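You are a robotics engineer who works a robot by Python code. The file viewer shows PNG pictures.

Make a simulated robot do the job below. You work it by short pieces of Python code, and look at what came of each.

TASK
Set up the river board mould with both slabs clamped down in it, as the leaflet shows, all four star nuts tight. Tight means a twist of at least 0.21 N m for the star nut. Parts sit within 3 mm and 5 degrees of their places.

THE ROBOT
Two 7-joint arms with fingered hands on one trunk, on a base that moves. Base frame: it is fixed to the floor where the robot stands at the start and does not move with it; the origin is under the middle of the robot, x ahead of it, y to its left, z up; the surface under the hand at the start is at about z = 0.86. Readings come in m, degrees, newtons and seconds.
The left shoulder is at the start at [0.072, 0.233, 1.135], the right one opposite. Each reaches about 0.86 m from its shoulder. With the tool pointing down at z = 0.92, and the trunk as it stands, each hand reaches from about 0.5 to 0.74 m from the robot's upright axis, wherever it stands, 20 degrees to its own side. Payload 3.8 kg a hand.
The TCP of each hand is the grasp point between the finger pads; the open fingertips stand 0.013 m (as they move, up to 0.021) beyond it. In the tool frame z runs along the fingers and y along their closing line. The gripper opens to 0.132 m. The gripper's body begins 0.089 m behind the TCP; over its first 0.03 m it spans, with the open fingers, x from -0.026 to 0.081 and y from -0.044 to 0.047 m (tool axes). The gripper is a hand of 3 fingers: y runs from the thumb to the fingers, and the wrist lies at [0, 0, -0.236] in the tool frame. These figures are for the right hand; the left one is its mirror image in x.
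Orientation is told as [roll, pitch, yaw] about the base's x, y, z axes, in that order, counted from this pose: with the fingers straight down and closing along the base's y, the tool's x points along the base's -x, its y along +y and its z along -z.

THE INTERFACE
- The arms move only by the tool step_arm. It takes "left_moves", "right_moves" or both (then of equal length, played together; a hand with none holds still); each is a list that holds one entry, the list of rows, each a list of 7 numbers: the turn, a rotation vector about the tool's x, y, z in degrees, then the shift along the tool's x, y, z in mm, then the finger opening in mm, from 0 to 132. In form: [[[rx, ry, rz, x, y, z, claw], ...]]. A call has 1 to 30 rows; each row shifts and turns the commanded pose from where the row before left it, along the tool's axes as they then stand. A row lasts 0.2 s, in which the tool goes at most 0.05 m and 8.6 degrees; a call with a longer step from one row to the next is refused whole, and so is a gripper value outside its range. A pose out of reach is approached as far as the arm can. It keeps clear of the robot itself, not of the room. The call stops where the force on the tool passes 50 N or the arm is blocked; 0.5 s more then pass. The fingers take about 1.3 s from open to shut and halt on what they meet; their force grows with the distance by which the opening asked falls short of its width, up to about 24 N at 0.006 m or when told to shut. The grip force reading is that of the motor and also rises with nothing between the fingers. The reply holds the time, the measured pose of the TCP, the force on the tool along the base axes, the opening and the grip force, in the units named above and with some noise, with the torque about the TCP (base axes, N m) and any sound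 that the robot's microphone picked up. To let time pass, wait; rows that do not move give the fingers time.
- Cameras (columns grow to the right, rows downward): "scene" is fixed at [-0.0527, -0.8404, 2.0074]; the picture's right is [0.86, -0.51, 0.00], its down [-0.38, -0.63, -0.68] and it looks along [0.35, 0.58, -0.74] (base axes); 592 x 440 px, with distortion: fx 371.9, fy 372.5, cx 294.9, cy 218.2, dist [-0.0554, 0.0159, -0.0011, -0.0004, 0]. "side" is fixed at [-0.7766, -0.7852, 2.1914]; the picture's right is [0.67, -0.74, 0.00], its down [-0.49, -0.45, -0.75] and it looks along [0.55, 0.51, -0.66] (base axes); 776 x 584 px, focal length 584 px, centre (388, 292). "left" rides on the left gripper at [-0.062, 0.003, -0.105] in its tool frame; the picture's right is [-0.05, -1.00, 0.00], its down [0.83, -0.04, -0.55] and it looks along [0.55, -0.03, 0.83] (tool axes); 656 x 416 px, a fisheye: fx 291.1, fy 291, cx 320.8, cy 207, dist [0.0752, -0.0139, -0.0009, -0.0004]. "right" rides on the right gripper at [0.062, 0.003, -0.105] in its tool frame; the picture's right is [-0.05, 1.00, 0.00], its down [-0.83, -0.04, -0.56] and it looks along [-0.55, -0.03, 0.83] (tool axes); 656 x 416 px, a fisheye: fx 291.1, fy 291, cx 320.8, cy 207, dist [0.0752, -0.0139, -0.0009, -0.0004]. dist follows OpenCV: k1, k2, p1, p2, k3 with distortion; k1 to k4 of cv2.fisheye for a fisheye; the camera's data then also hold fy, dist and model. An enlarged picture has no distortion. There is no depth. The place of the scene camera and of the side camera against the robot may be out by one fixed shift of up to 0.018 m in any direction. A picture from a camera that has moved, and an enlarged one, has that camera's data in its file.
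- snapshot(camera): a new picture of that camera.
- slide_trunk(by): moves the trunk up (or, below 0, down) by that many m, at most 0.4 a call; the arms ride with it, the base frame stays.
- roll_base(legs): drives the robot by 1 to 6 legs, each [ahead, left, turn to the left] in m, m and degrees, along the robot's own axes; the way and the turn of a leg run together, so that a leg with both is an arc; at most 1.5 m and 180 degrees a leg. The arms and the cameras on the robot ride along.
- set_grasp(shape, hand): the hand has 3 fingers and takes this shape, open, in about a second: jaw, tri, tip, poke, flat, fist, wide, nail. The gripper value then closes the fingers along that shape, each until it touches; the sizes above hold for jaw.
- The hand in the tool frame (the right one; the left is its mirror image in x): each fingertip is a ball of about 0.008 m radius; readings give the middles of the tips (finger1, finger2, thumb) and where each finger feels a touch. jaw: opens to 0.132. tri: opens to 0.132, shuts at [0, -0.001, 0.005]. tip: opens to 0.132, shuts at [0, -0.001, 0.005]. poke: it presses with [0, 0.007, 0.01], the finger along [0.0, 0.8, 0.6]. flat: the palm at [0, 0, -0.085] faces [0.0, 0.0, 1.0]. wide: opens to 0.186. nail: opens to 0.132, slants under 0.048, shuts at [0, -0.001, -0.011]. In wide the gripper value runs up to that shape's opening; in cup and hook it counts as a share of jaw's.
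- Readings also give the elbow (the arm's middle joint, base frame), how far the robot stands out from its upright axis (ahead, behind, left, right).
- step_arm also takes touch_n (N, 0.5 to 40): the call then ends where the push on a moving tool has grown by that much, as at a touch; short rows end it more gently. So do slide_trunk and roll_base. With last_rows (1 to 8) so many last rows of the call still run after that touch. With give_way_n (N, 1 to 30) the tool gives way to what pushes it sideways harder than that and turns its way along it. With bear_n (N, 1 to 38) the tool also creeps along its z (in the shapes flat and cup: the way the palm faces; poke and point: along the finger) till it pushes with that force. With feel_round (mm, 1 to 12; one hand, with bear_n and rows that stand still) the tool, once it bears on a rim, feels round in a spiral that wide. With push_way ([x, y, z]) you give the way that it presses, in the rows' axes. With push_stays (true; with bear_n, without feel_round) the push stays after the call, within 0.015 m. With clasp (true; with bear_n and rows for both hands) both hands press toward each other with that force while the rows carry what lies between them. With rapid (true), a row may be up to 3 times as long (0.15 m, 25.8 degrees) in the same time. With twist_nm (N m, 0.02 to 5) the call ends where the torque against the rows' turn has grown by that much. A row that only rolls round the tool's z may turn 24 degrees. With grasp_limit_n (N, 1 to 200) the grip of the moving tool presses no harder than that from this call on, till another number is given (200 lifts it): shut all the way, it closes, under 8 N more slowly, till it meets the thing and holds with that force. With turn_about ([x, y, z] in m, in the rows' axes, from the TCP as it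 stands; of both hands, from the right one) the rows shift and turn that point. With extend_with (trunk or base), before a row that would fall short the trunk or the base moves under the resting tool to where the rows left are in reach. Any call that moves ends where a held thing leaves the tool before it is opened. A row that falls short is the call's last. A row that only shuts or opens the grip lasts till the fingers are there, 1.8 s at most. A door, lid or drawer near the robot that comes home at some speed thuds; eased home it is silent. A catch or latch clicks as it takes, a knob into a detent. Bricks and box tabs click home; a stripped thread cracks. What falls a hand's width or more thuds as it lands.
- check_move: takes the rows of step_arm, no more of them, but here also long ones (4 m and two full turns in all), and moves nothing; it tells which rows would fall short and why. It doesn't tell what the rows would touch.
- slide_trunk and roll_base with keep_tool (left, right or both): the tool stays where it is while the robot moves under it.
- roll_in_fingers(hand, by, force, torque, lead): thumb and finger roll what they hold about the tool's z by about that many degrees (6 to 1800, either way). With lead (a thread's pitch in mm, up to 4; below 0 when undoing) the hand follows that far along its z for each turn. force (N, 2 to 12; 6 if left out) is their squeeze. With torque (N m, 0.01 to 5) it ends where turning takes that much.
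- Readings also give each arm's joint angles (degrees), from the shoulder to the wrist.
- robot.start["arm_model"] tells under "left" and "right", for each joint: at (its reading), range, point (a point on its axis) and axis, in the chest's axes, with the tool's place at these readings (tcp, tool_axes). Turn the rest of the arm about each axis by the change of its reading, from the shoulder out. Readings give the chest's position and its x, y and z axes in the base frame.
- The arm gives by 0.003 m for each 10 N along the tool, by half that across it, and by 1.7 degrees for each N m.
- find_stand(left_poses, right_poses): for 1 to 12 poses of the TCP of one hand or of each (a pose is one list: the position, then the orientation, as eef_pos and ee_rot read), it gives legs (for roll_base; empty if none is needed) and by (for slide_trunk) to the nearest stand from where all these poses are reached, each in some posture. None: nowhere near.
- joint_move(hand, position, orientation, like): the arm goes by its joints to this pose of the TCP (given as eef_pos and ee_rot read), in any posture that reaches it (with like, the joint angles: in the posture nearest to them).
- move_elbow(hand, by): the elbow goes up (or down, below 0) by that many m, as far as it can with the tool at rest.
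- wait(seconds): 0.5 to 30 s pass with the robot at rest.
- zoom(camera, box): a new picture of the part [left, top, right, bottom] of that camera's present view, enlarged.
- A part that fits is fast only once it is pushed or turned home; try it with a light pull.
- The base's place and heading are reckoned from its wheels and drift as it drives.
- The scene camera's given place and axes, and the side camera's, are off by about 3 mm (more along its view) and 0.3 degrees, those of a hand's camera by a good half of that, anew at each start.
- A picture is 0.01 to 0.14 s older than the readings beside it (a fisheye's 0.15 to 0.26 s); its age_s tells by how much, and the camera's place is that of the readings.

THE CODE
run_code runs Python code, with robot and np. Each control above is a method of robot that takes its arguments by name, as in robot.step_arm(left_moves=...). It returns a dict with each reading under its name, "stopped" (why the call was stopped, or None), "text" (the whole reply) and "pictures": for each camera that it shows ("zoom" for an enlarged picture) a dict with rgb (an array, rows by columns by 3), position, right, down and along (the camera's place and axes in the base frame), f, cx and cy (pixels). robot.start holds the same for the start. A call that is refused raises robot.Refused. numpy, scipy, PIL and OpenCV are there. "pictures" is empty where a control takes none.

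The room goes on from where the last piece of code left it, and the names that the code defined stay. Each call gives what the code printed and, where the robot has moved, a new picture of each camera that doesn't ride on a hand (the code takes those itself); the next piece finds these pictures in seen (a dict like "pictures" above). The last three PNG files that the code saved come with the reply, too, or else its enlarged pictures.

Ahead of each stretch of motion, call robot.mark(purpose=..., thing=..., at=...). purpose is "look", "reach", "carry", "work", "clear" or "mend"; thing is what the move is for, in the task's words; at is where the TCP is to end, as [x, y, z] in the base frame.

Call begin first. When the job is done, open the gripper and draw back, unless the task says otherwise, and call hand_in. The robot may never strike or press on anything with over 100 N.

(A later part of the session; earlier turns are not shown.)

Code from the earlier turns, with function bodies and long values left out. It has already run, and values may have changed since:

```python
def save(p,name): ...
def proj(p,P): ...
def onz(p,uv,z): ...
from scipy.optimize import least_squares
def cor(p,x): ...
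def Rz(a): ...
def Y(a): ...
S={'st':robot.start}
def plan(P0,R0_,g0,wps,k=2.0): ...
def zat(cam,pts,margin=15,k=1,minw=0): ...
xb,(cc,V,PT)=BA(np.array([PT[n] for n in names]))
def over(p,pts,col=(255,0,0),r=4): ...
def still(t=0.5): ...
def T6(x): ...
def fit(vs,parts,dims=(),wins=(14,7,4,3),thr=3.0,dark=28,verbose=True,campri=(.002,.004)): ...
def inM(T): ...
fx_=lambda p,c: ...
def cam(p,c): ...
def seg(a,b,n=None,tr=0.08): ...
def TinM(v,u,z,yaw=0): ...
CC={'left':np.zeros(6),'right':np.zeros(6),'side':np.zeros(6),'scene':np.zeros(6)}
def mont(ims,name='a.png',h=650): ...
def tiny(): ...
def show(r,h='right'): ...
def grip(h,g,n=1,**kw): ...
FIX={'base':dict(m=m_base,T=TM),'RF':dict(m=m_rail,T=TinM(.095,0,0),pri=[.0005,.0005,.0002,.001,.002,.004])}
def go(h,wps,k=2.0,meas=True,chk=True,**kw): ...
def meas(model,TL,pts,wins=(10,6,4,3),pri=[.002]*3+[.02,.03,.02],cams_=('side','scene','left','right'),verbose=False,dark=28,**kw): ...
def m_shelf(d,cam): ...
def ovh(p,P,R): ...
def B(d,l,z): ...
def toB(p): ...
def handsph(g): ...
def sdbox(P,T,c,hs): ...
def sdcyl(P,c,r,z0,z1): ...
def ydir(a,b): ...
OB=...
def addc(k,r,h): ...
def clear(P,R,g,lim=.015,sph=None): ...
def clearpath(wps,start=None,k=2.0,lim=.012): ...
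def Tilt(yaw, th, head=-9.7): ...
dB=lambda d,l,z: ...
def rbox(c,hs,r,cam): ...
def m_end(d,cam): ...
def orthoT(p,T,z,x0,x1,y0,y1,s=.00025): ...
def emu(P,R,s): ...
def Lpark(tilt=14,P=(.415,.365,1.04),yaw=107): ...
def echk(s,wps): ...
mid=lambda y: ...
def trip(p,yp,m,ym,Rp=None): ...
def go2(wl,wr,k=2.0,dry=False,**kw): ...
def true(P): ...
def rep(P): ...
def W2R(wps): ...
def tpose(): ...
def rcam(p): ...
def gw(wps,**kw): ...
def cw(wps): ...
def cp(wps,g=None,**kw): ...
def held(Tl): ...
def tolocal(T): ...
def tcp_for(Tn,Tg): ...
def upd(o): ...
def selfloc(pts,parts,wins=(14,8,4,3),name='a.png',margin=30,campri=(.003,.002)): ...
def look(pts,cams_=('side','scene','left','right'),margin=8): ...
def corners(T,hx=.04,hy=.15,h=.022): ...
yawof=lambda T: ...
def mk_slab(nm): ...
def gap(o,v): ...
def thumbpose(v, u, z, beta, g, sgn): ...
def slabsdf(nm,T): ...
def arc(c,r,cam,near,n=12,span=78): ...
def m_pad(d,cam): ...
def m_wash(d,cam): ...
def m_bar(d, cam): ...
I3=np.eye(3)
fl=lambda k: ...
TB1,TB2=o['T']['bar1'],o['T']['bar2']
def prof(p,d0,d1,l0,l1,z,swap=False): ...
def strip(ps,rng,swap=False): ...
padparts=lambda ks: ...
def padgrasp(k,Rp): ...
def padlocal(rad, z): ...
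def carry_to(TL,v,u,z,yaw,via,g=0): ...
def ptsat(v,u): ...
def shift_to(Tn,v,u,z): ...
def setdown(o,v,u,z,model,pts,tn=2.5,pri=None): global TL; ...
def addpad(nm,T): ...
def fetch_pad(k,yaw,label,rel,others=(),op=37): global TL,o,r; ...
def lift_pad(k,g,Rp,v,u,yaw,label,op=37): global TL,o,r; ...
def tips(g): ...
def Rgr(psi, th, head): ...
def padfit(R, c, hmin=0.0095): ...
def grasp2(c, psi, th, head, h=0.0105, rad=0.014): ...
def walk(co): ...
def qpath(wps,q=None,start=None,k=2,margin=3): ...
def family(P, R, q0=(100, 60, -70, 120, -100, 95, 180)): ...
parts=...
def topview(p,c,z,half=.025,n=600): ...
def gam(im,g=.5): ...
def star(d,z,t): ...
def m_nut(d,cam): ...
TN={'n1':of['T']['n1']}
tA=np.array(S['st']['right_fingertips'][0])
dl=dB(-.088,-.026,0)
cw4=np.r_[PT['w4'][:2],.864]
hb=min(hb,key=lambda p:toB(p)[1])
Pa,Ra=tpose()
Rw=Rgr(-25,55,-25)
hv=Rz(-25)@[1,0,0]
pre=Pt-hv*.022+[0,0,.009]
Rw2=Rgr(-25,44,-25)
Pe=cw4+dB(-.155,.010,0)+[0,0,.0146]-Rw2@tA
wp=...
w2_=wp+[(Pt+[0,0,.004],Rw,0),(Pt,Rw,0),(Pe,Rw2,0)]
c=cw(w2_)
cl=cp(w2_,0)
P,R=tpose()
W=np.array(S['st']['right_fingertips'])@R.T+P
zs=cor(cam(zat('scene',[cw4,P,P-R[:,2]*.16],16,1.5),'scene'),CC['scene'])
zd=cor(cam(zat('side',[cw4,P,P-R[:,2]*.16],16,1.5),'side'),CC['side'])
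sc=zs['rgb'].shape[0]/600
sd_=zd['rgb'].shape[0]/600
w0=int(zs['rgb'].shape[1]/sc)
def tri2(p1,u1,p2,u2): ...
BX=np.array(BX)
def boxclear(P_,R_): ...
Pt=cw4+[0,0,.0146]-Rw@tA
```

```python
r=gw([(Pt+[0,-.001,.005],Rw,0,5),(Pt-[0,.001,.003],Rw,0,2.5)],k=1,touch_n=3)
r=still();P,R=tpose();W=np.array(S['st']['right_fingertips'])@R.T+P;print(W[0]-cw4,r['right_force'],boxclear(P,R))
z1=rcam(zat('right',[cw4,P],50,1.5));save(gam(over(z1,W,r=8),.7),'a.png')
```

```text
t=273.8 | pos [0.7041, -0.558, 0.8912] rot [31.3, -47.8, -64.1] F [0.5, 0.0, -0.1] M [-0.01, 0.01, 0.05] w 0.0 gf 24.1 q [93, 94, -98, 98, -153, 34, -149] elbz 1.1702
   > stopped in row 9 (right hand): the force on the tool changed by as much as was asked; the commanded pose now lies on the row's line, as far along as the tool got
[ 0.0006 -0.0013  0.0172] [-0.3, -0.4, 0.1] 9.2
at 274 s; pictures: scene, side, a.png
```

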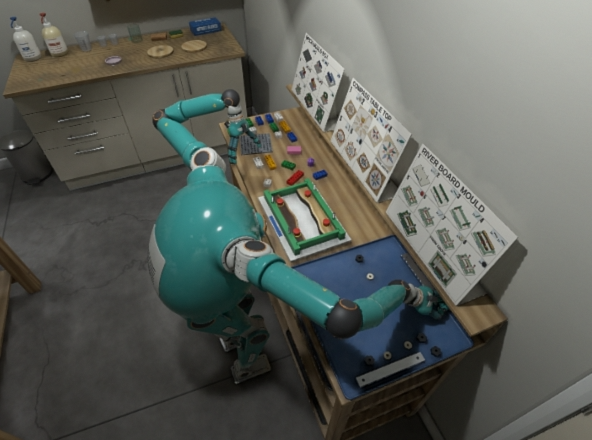

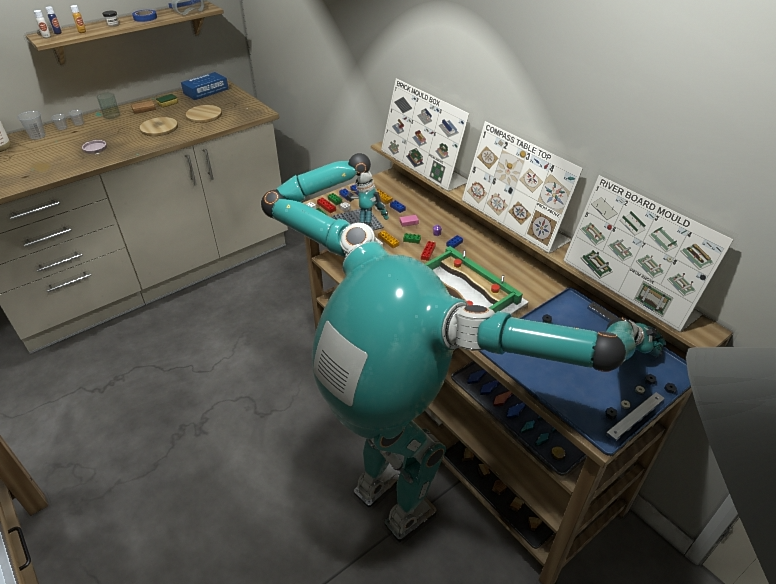

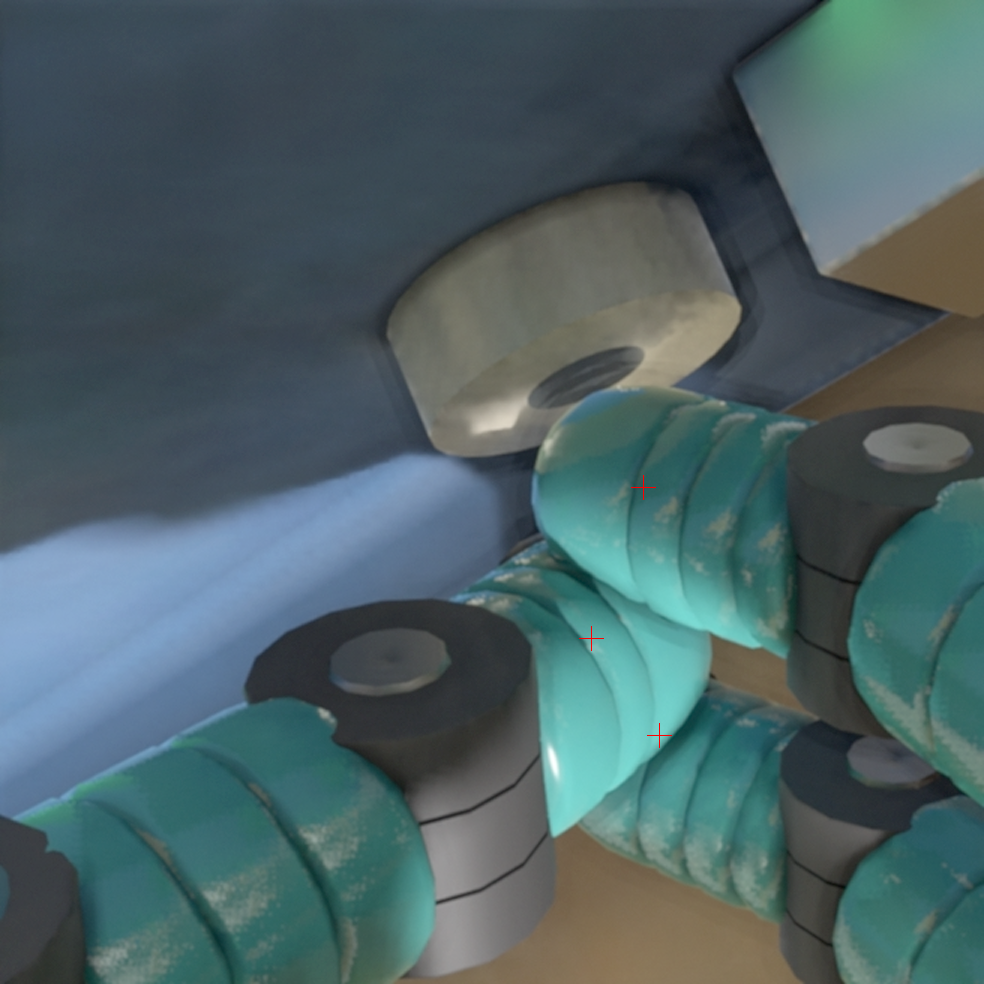

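```python
P,R=tpose();dl=dB(-.155,.008,0);Rw2=Rgr(-25,47,-25);pw=[float(a) for a in Rgr(-25,52,-25).T@[0,0,-1.]]
A0=P+R@tA-[0,0,.001];Pe=A0+dl-Rw2@tA
wp=[(P-[0,0,.001],R,0,.33),(Pe,Rw2,0,12)]
robot.mark(purpose='work',thing='second white spacer, slide out from under the shelf',at=list(rep(Pe)))
r=gw(wp,k=1.5,bear_n=3.5,push_way=pw)
r=still();P,R=tpose();W=np.array(S['st']['right_fingertips'])@R.T+P;print(W[0]-cw4,dl,r['right_force'])
z1=rcam(zat('right',[cw4+dl,P],70,1.5));save(gam(over(z1,W,r=8),.8),'a.png')
```

```text
t=278.6 | pos [0.5531, -0.5253, 0.8917] rot [24.5, -41.7, -59.2] F [0.3, 0.2, 2.6] M [0.04, 0.0, 0.02] w 0.0 gf 23.8 q [89, 115, -97, 126, -151, 39, -152] elbz 1.2171
[-0.1518  0.0339  0.0169] [-0.1514  0.034   0.    ] [0.7, 0.5, 2.9]
at 279 s; pictures: scene, side, a.png
```

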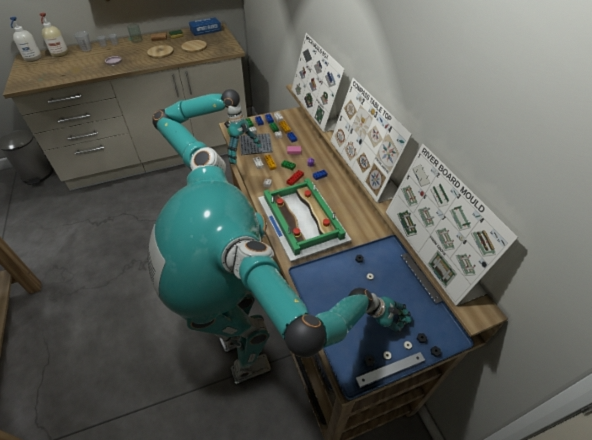

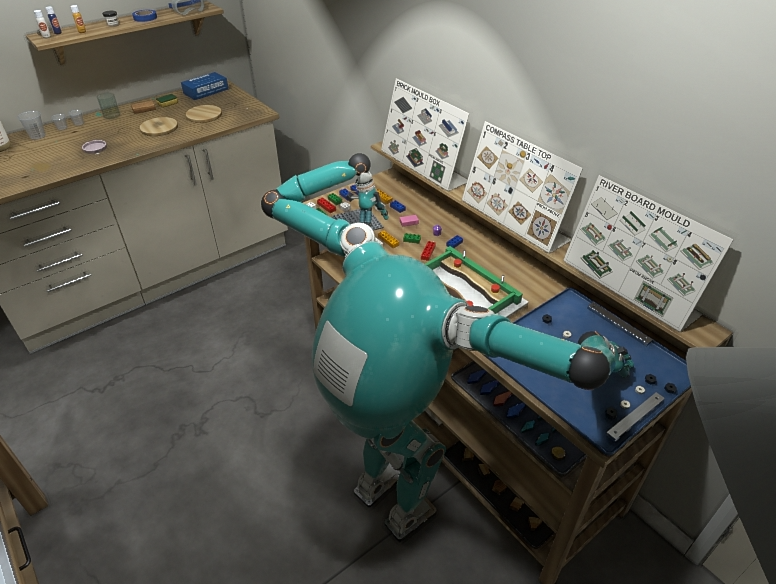

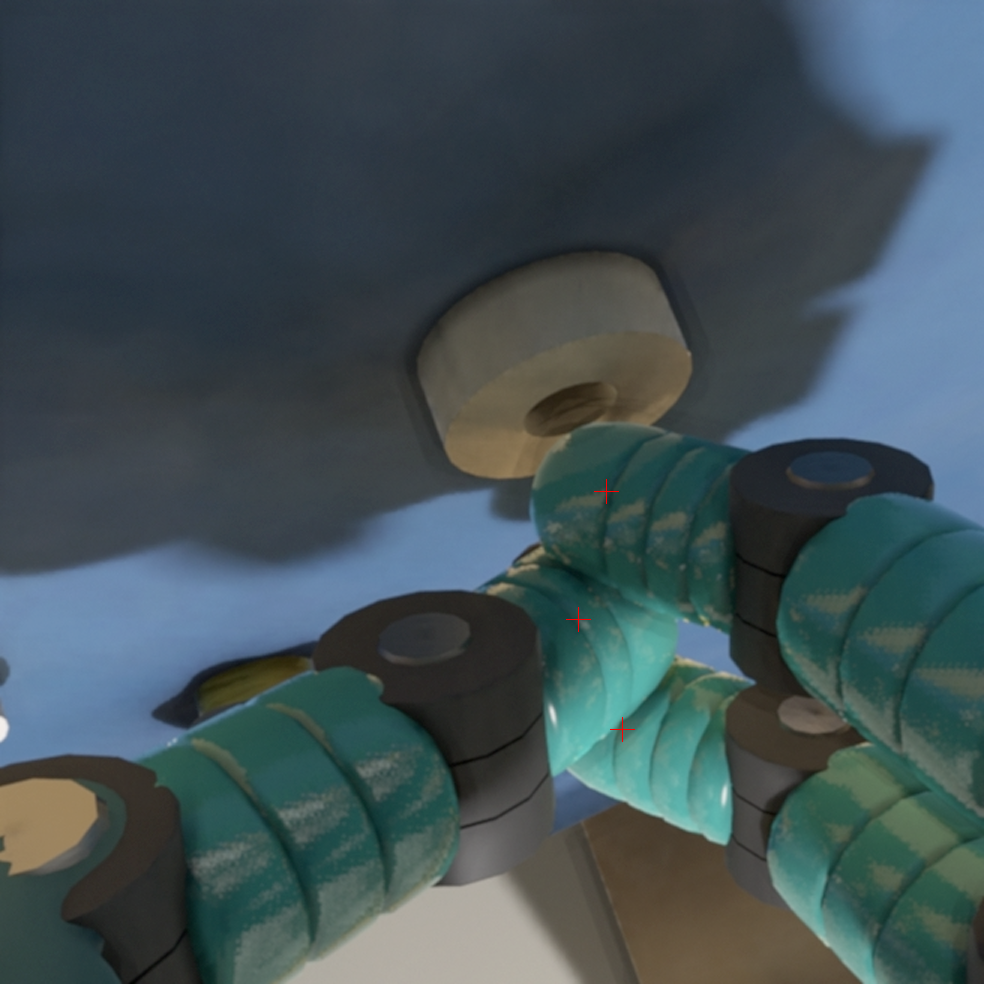

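```python
PT['w4']=PT['w4']+dl
qn=S['st']['right_joint angles']
for head in(-45,-35,-25,-15):
  for psi in(-17,-25,-35):
    for th in(55,57,59):
        R_=Rgr(psi,th,head);Pb=hb+[0,0,.0215]-R_@tA-Rz(head)@[.0025,0,0]
        bc=boxclear(Pb+[0,0,.004],R_)
        if bc<4 or bc>11: continue
        fam=[a[0] for a in family(Pb,R_) if a[0][0] in(80,95)];f2=[a[0] for a in family(Pb+dB(-.03,0,0),R_) if a[0][0] in(80,95)]
        print(head,psi,th,bc,clear(Pb+[0,0,.004],R_,0).get('shelf'),[(a[4],a[6]) for a in fam],[(a[4],a[6]) for a in f2])
```

```text
-45 -25 59 6.2 1.2 [(-155, 217), (-153, 224)] [(-156, 221), (-155, 227)]
-45 -35 55 7.0 -7.4 [(-150, 223), (-147, 230)] [(-151, 227), (-149, 233)]
-45 -35 57 10.4 -3.3 [(-153, 225), (-150, 232)] [(-153, 229), (-152, 235)]
-35 -17 59 4.8 8.7 [(-157, 206), (-157, 213)] [(-159, 210), (-160, 216)]
-35 -25 57 5.6 3.6 [(-154, 212), (-154, 219)] [(-156, 216), (-156, 221)]
-35 -25 59 9.3 7.3 [(-157, 215), (-158, 222)] [(-159, 218), (-160, 224)]
-35 -35 55 8.4 -1.3 [(-151, 219), (-151, 226)] [(-153, 223), (-153, 229)]
-25 -17 59 7.2 11.1 [(-160, 204)] []
-25 -25 57 6.6 7.4 [(-155, 208), (-157, 215)] [(-159, 213), (-161, 218)]
-25 -25 59 10.4 11.3 [(-160, 212)] []
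-25 -35 55 7.8 2.3 [(-151, 214), (-153, 221)] [(-154, 219), (-156, 224)]
-15 -17 59 7.6 11.2 [] []
-15 -25 57 5.7 9.5 [(-155, 203), (-160, 211)] [(-161, 209)]
-15 -25 59 9.6 13.6 [] []
-15 -35 55 5.3 5.0 [(-149, 206), (-153, 215)] [(-155, 213), (-158, 219)]
-15 -35 57 9.3 8.9 [(-156, 213), (-161, 221)] [(-161, 219)]
at 279 s; pictures: none, as the robot has not moved
```

```python
Pa,Ra=tpose();Rb=Rgr(-25,57,-25)
nd=Rb@[.004,0,.0098];nd[2]=0;nd/=np.linalg.norm(nd);print(nd)
Ab=hb+[0,0,.0215]-nd*.002;Pt=Ab-Rb@tA;pre=Pt-hv*.022+[0,0,.009]
wp=[(Pa+[.004,0,.016],Ra,0,10),(Pt-hv*.07+[0,0,.018],Rgr(-25,52,-25),0,30),(pre,Rb,0,16)]
def dragwp(A0,spec): return [(A0+dB(d_,l_,0)-Rgr(-22,th_,hd_)@tA,Rgr(-22,th_,hd_),0,v_) for d_,l_,th_,hd_,v_ in spec]
spec=[(-.03,.001,52,-27,6),(-.12,.015,42,-33,11),(-.26,.045,30,-45,13)]
w2_=wp+[(Pt+[0,0,.004],Rb,0),(Pt,Rb,0)]+dragwp(Ab,spec)
c=cw(w2_);cl=cp(w2_,0);print(c,cl,qpath(w2_)[-1],min(boxclear(p,r_) for p,r_,_ in plan(Pa,Ra,0,w2_)))
assert 'every' in c[1]
robot.mark(purpose='reach',thing='metal bar under the shelf',at=list(rep(Pt)))
r=gw(wp);r=still()
o=selfloc([hb+[0,0,.03],hb+dB(0,-.02,0),hb+dB(0,.05,0)],{'bar2':parts['bar2']},wins=(24,14,8,4),margin=60,campri=(.002,.001))
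P,R=tpose();W=np.array(S['st']['right_fingertips'])@R.T+P;print(W[0]-Ab,boxclear(P,R))
```

```text
[ 0.9853 -0.1711  0.    ]
(35, 'every row is in reach') {'floor': (9.6, 0), 'w4': (3.6, 0), 'bar2': (0.7, 11), 'shelf': (11.4, 10), 'rim': (11.9, 10)} (array([ 148.6833,  114.2253, -144.    ,  141.    , -125.8576,   73.53  , -148.2069]), np.float64(0.005729612724892834)) 11.6
t=283.9 | pos [0.694, -0.5066, 0.9025] rot [32.2, -49.7, -64.4] F [-0.1, 0.5, 0.2] M [-0.01, -0.04, 0.0] w 0.0 gf 24.3 q [88, 94, -89, 108, -157, 46, -147] elbz 1.1711
   err mm [ 0.6  0.8 -2.4] deg [-0.44  0.4   0.15]
 v0 bar2 n=54 in=41 med=0.62;
 cam right [ 0.4  0.2 -0.2] [-0.01 -0.01 -0.01]
off [-2.4 -5.1 -0.1]
[-0.0179  0.0104  0.0063] 26.4
at 284 s; pictures: scene, side, a.png
```

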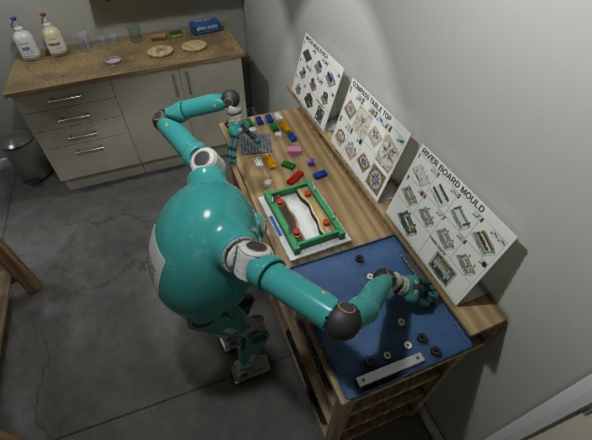

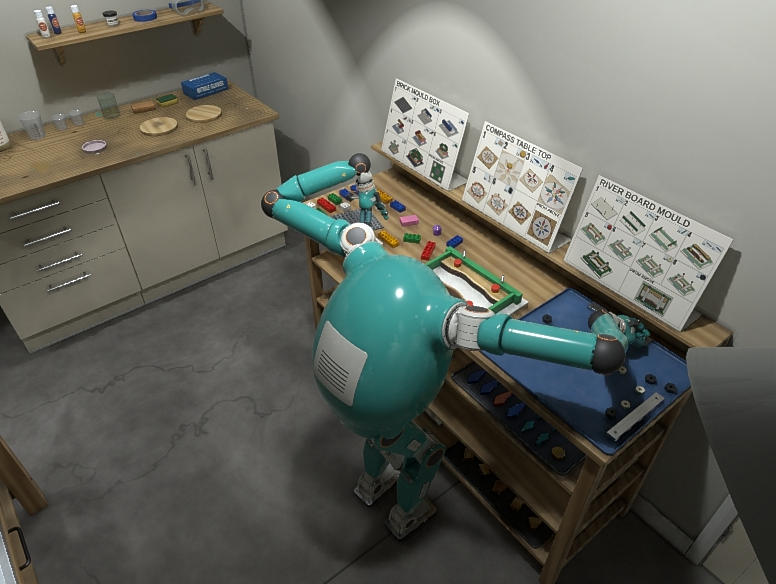

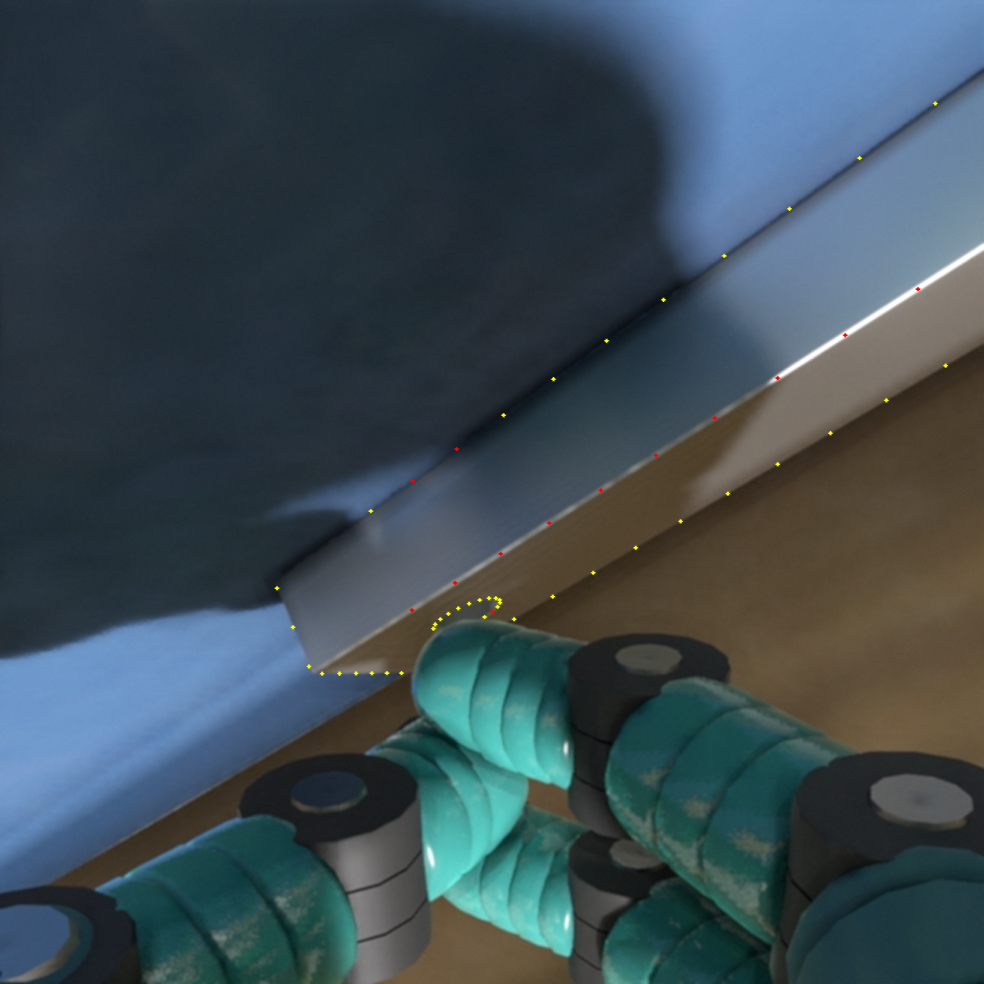

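```python
r=gw([(Pt+[-.0008,0,.0048],Rb,0,5),(Pt-[.0008,0,.004],Rb,0,2.5)],k=1,touch_n=4)
r=still();P,R=tpose();W=np.array(S['st']['right_fingertips'])@R.T+P;print(W[0]-hb,r['right_force'],boxclear(P,R))
z1=rcam(zat('right',[hb,P],50,1.5));save(gam(over(z1,W,r=8),.7),'a.png')
```

```text
t=288.9 | pos [0.713, -0.5179, 0.8986] rot [33.2, -49.6, -65.2] F [0.8, 0.5, 0.3] M [0.02, -0.01, -0.01] w 0.0 gf 23.2 q [90, 91, -91, 103, -157, 42, -147] elbz 1.1666
   > stopped in row 9 (right hand): the force on the tool changed by as much as was asked; the commanded pose now lies on the row's line, as far along as the tool got
[-0.     -0.0003  0.0228] [-1.2, -0.1, 0.9] 6.7
at 290 s; pictures: scene, side, a.png
```

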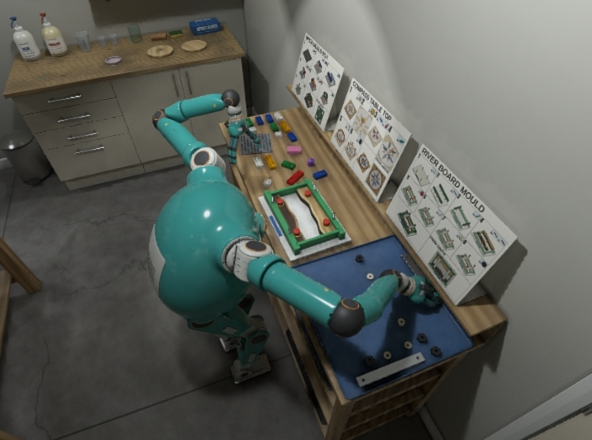

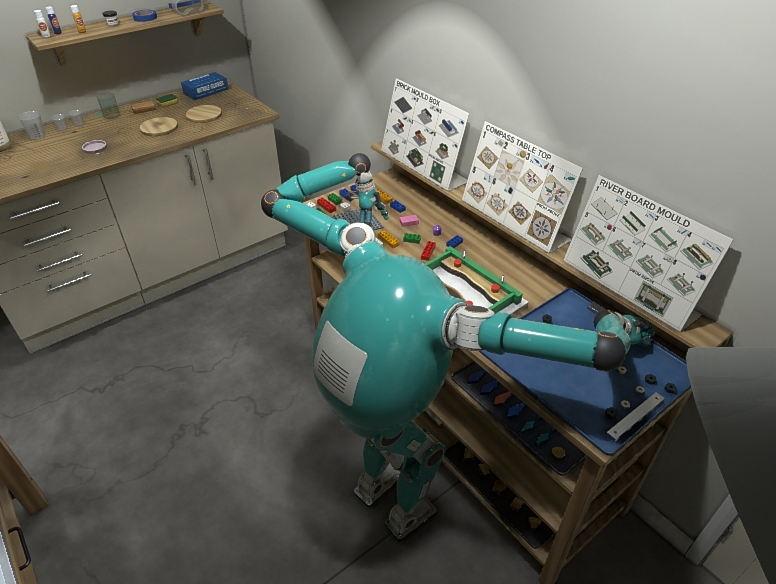

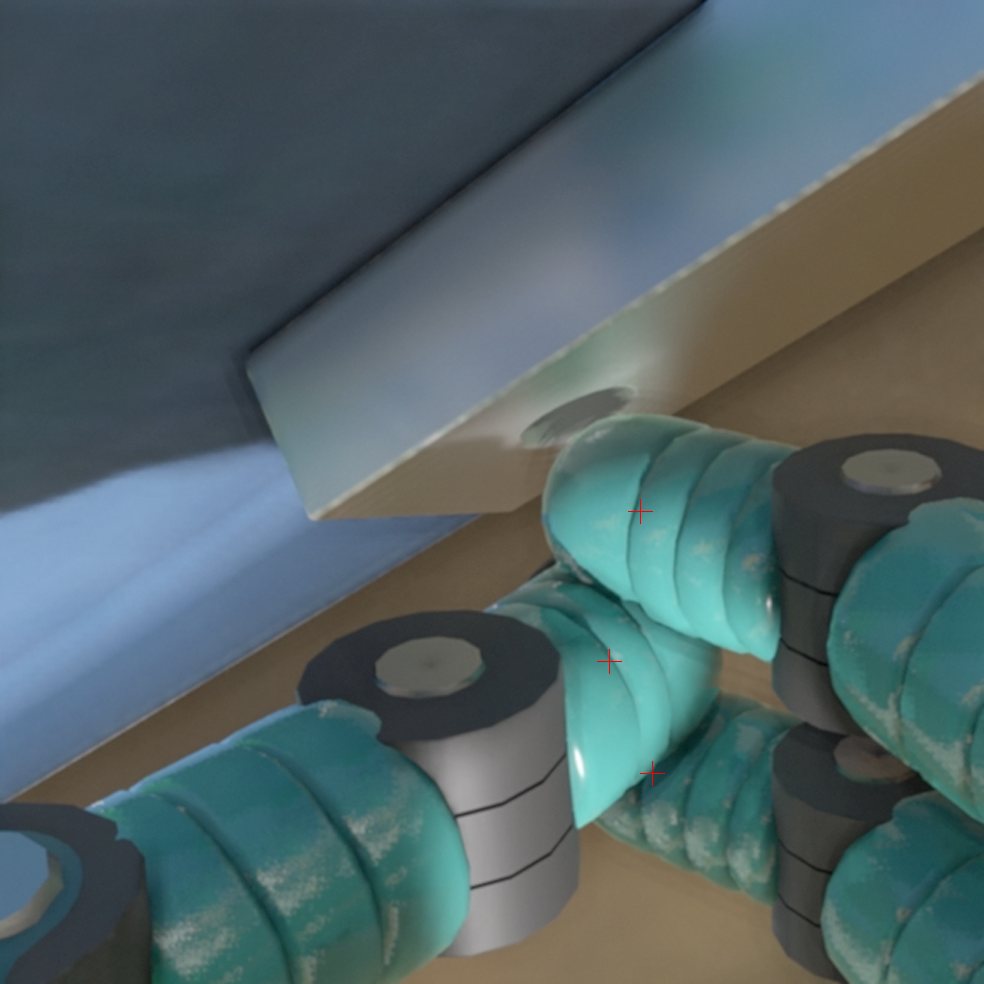

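```python
P,R=tpose();A0=P+R@tA-[0,0,.001]
spec=[(-.025,.001,53,-26,5),(-.12,.015,43,-32,11)]
wp=[(P-[0,0,.001],R,0,.5)]+dragwp(A0,spec)
pw=[float(a) for a in Rgr(-23,51,-27).T@[0,0,-1.]]
robot.mark(purpose='work',thing='metal bar, slide out from under the shelf',at=list(rep(wp[-1][0])))
r=gw(wp,k=1.5,bear_n=5,push_way=pw)
r=still();P,R=tpose();W=np.array(S['st']['right_fingertips'])@R.T+P;print(W[0]-hb,r['right_force'])
z1=rcam(zat('right',[P-[0,0,.03],P],110,1.5));zs=cor(cam(zat('scene',[B(.07,.42,.87),B(-.2,.12,.87),B(.07,.12,.87),B(-.2,.42,.87)],5,1.5),'scene'),CC['scene']);mont([gam(over(z1,W,r=8),.8),zs['rgb']],h=650)
```

```text
t=293.5 | pos [0.6002, -0.484, 0.8958] rot [19.5, -39.4, -60.9] F [2.7, -1.0, 4.3] M [0.05, -0.04, -0.01] w 0.0 gf 4.8 q [92, 103, -91, 123, -138, 56, -155] elbz 1.1958
[-0.1145  0.0363  0.0209] [1.2, -0.4, 4.7]
at 294 s; pictures: scene, side, a.png
```

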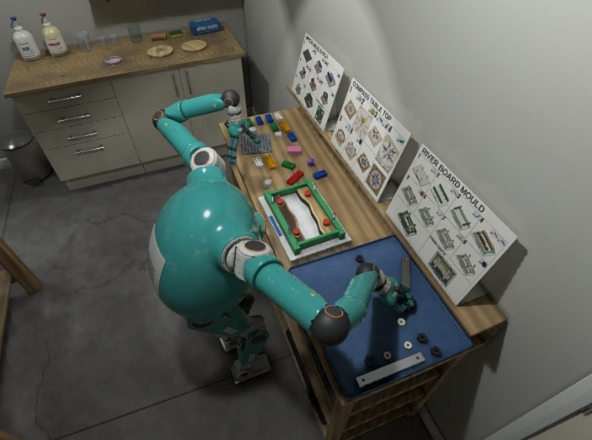

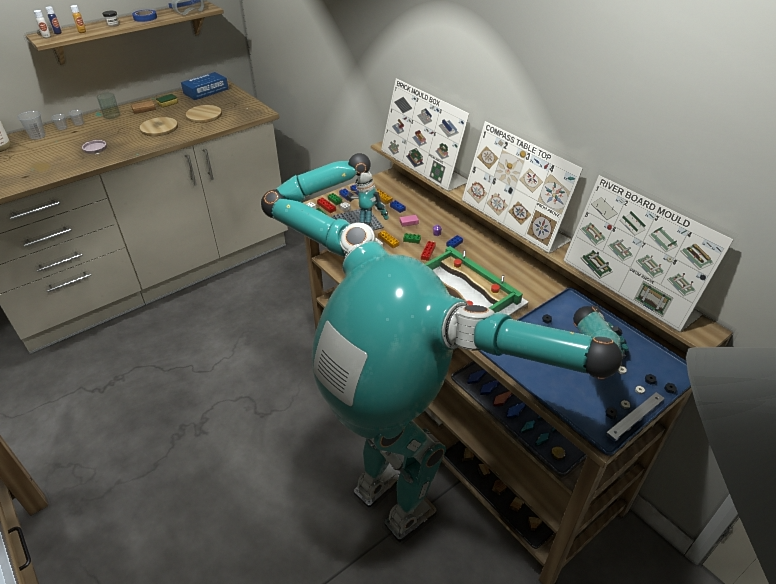

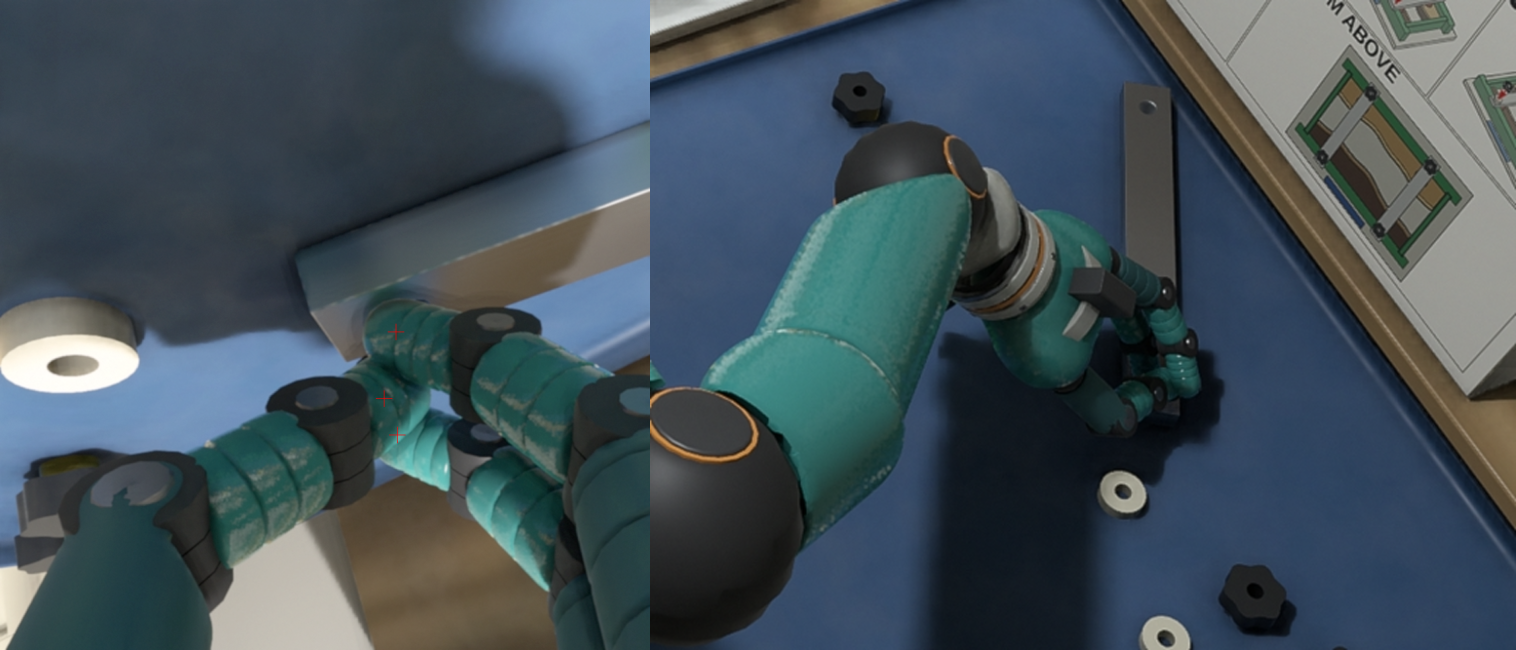

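```python
P,R=tpose();A0=P+R@tA
wp=dragwp(A0,[(-.13,.022,31,-44,12)])
pw=[float(a) for a in Rgr(-22,38,-38).T@[0,0,-1.]]
robot.mark(purpose='work',thing='metal bar, slide out from under the shelf',at=list(rep(wp[-1][0])))
r=gw(wp,k=1.5,bear_n=5,push_way=pw)
r=still();P,R=tpose();W=np.array(S['st']['right_fingertips'])@R.T+P;print(W[0]-hb,r['right_force'])
pts=[B(.03,.34,.87),B(-.23,.2,.87),B(.03,.2,.87),B(-.23,.34,.87)]
vs=look(pts,('side','scene','left','right'))
hd=11;T0=(Rz(hd),np.r_[W[0][:2],.864]+Rz(hd)@[.095,0,0])
mont([over(v[1],[T0[1]+T0[0]@[a,b,.014] for a in(-.113,.113) for b in(-.014,.014)]) for v in vs],h=500)
```

```text
t=297.3 | pos [0.4733, -0.4425, 0.8944] rot [12.6, -28.2, -68.6] F [1.1, -0.6, 2.0] M [0.04, 0.02, -0.05] w 0.0 gf 23.8 q [92, 113, -87, 142, -123, 68, -147] elbz 1.2184
[-0.2425  0.0795  0.0219] [2.4, -0.3, 2.9]
at 298 s; pictures: scene, side, a.png
```

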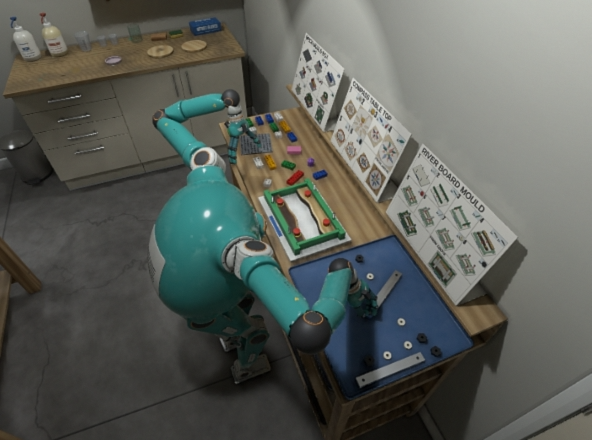

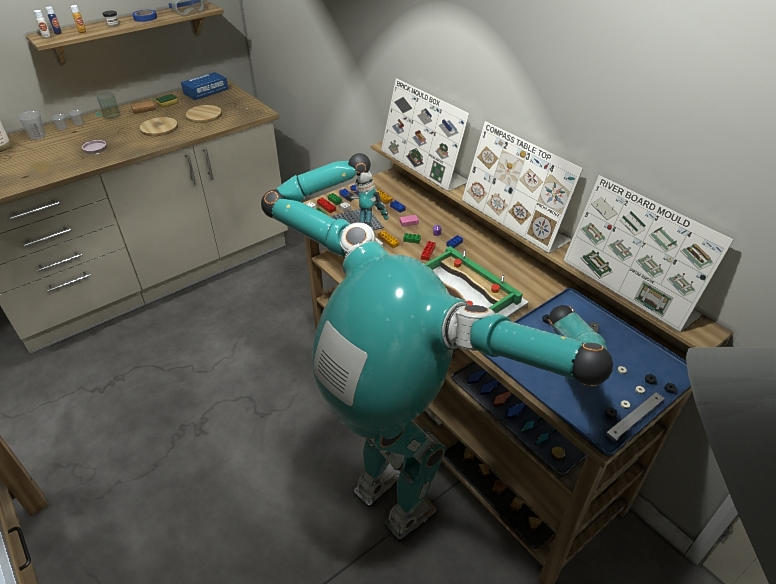

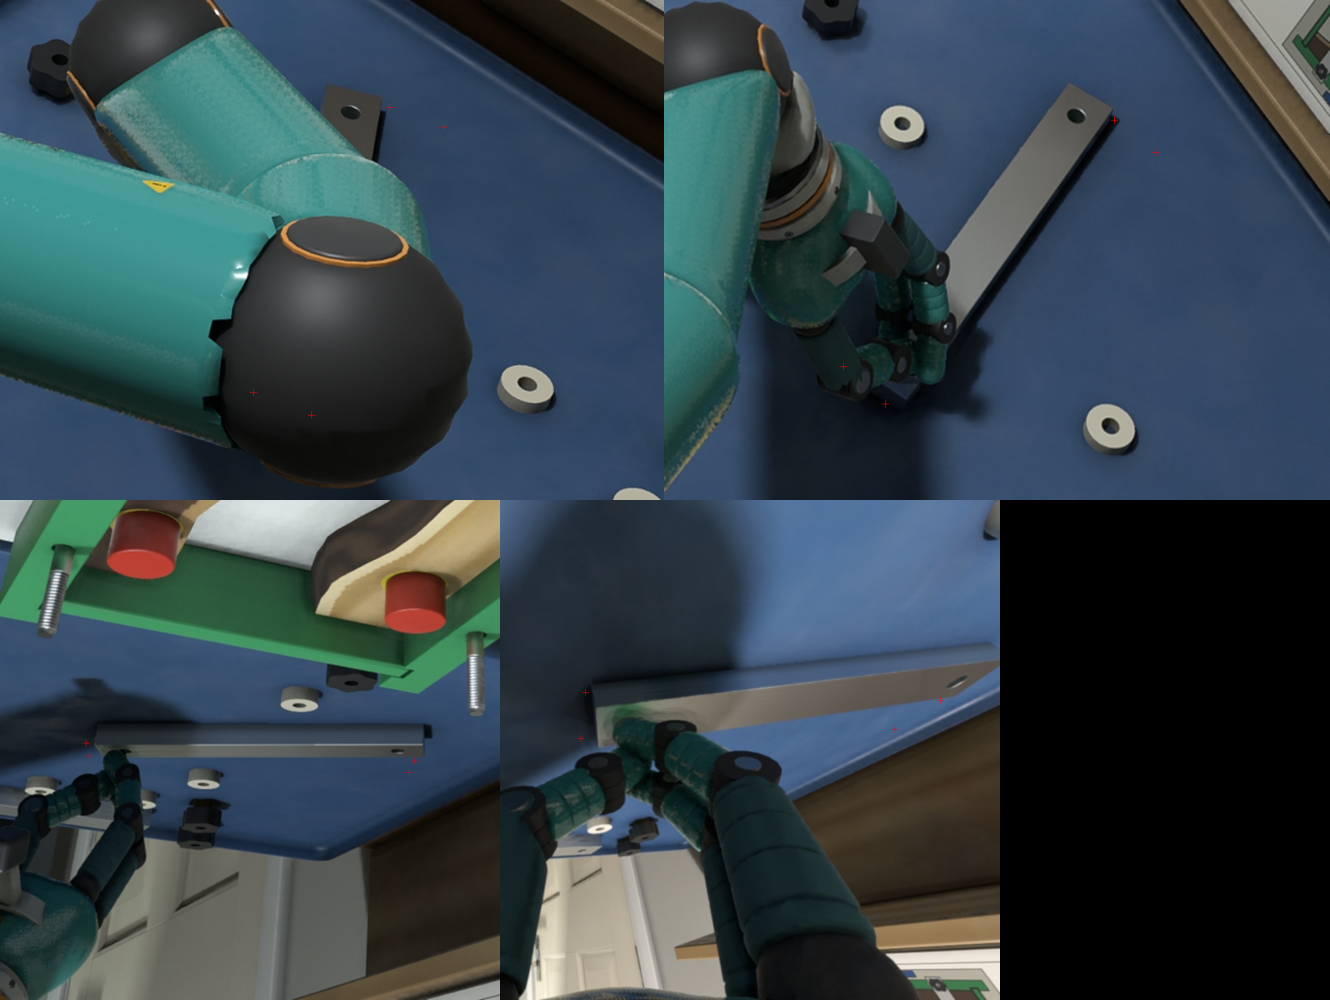

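```python
ps_=vs[1][1];s_=ps_['rgb'].shape[0]/500
fh=onz(ps_,np.array([1076-664,116])*s_,.878);nh_=W[0][:2]+[.003,0]
hd=np.degrees(np.arctan2(*(fh[:2]-nh_)[::-1]));T0=(Rz(hd),np.r_[fh[:2],.864]-Rz(hd)@[.095,0,0]);print(hd,T0[1])
fl_=[.003,.003,.0001,.0001,.0001,.03]
pp={'bar2':dict(m=m_bar,T=T0,pri=fl_,dark=8),'w1':dict(m=m_wash,T=(I3,np.r_[PT['w1'][:2],.864]),pri=fl_[:5]+[1e-4],dark=8),'w4':dict(m=m_wash,T=(I3,np.r_[PT['w4'][:2],.864]),pri=fl_[:5]+[1e-4],dark=8),
    'n1':dict(m=m_nut,T=TN['n1'],pri=fl_[:5]+[.2],dark=2)}
of=fit(vs[:3],{**FIX,**pp},wins=(14,8,4,3),campri=(.0005,.0005),verbose=False,thr=1.5)
ang=lambda T:float(np.degrees(np.arctan2(T[0][1,0],T[0][0,0])))
for k in pp: print(k,of['T'][k][1],toB(of['T'][k][1]),ang(of['T'][k]))
mont(of['ov'][1:],h=600)
```

```text
20.03675876280494 [ 0.5634 -0.4041  0.864 ]
bar2 [ 0.5639 -0.4049  0.8639] [-0.1053  0.2795  0.8639] 20.89564576150144
w1 [ 0.5697 -0.3229  0.864 ] [-0.1134  0.3613  0.864 ] 3.2484910910269484e-09
w4 [ 0.5459 -0.5204  0.8639] [-0.1036  0.1626  0.8639] 6.943544590114817e-09
n1 [ 0.5814 -0.2414  0.8641] [-0.1157  0.4437  0.8641] 35.827863347522715
at 298 s; pictures: a.png
```

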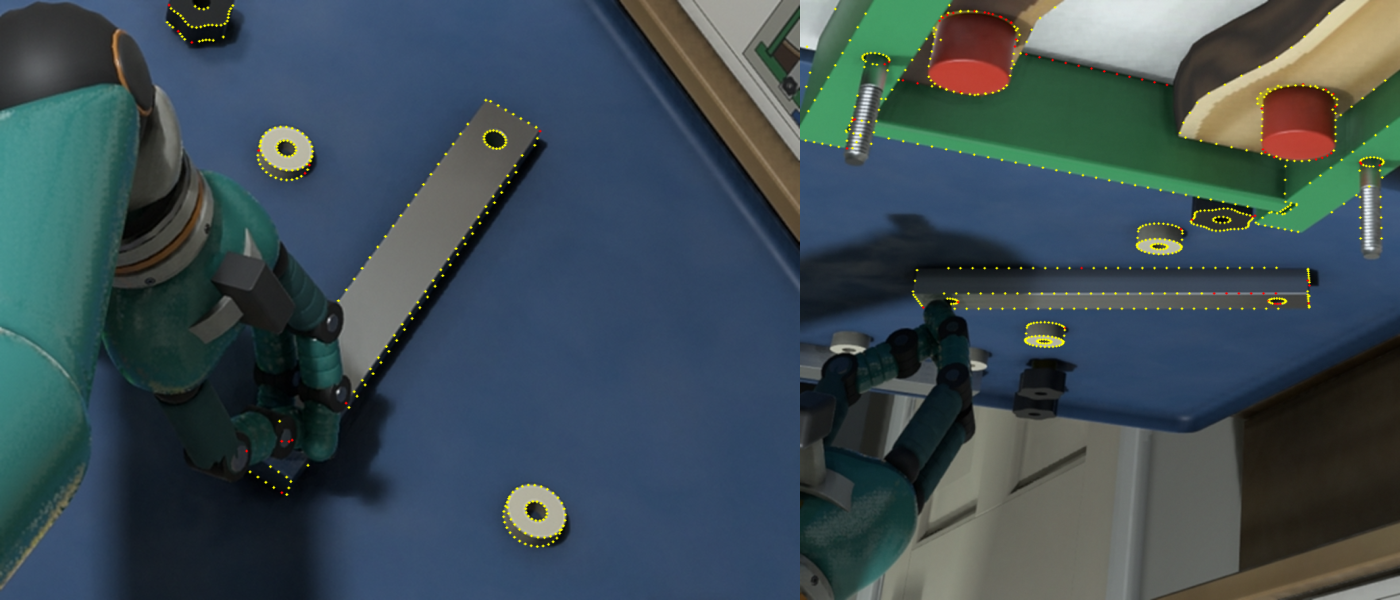

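```python
TB2=of['T']['bar2'];TN['n1']=of['T']['n1']
for k in('w1','w4'): PT[k]=np.r_[of['T'][k][1][:2],.864]
PT['n1']=np.r_[TN['n1'][1][:2],.8826]
Pa,Ra=tpose();Rg=Y(180+ang(TB2));Pg=np.r_[TB2[1][:2],.8795]
wp=[(Pa+[.002,0,.02],Ra,4,12),(Pa*.5+Pg*.5+[-.005,0,.052],Tilt(245,12,-44),40,30,8.3),(Pg+[0,0,.04],Y(183+ang(TB2)),46,30,8.3),(Pg+[0,0,.02],Rg,46,12)]
c=cw(wp+[(Pg,Rg,46)]);cl=cp(wp+[(Pg,Rg,46)],0);print(c,cl)
assert 'every' in c[1] and cl.get('shelf',(99,))[0]>8
robot.mark(purpose='reach',thing='first metal bar',at=list(rep(Pg)))
r=gw(wp);r=still()
o=selfloc([TB2[1]+TB2[0]@[a,b,0] for a in(-.02,.113) for b in(-.05,.05)],{'bar2':dict(m=m_bar,T=TB2,dark=8),'w1':dict(m=m_wash,T=(I3,PT['w1']),dark=8)},wins=(24,14,8,4),margin=30,campri=(.003,.001))
print(tpose()[0]-Pg,S['st']['right_fingertips'])
```

```text
(18, 'every row is in reach') {'bar2': (0.8, 0), 'floor': (0.5, 17)}
t=303.8 | pos [0.5693, -0.4, 0.8973] rot [-0.1, -0.2, -158.9] F [0.0, -0.4, 0.7] M [0.0, -0.01, 0.02] w 0.0439 gf 0.0 q [96, 89, -79, 101, -80, 79, -83] elbz 1.1818
   err mm [ 1.5 -0.6 -2.3] deg [ 0.02  0.22 -0.17]
 v0 bar2 n=44 in=33 med=0.82; v0 w1 n=48 in=44 med=0.23;
 cam right [-0.4  1.9 -0.1] [-0.03 -0.    0.04]
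off [-2.7 -3.3 -0.1]
[0.0011 0.0014 0.018 ] [[0.0124, 0.0308, 0.0051], [-0.0121, 0.0293, 0.0049], [0.0005, -0.0311, 0.0045]]
at 304 s; pictures: scene, side, a.png
```

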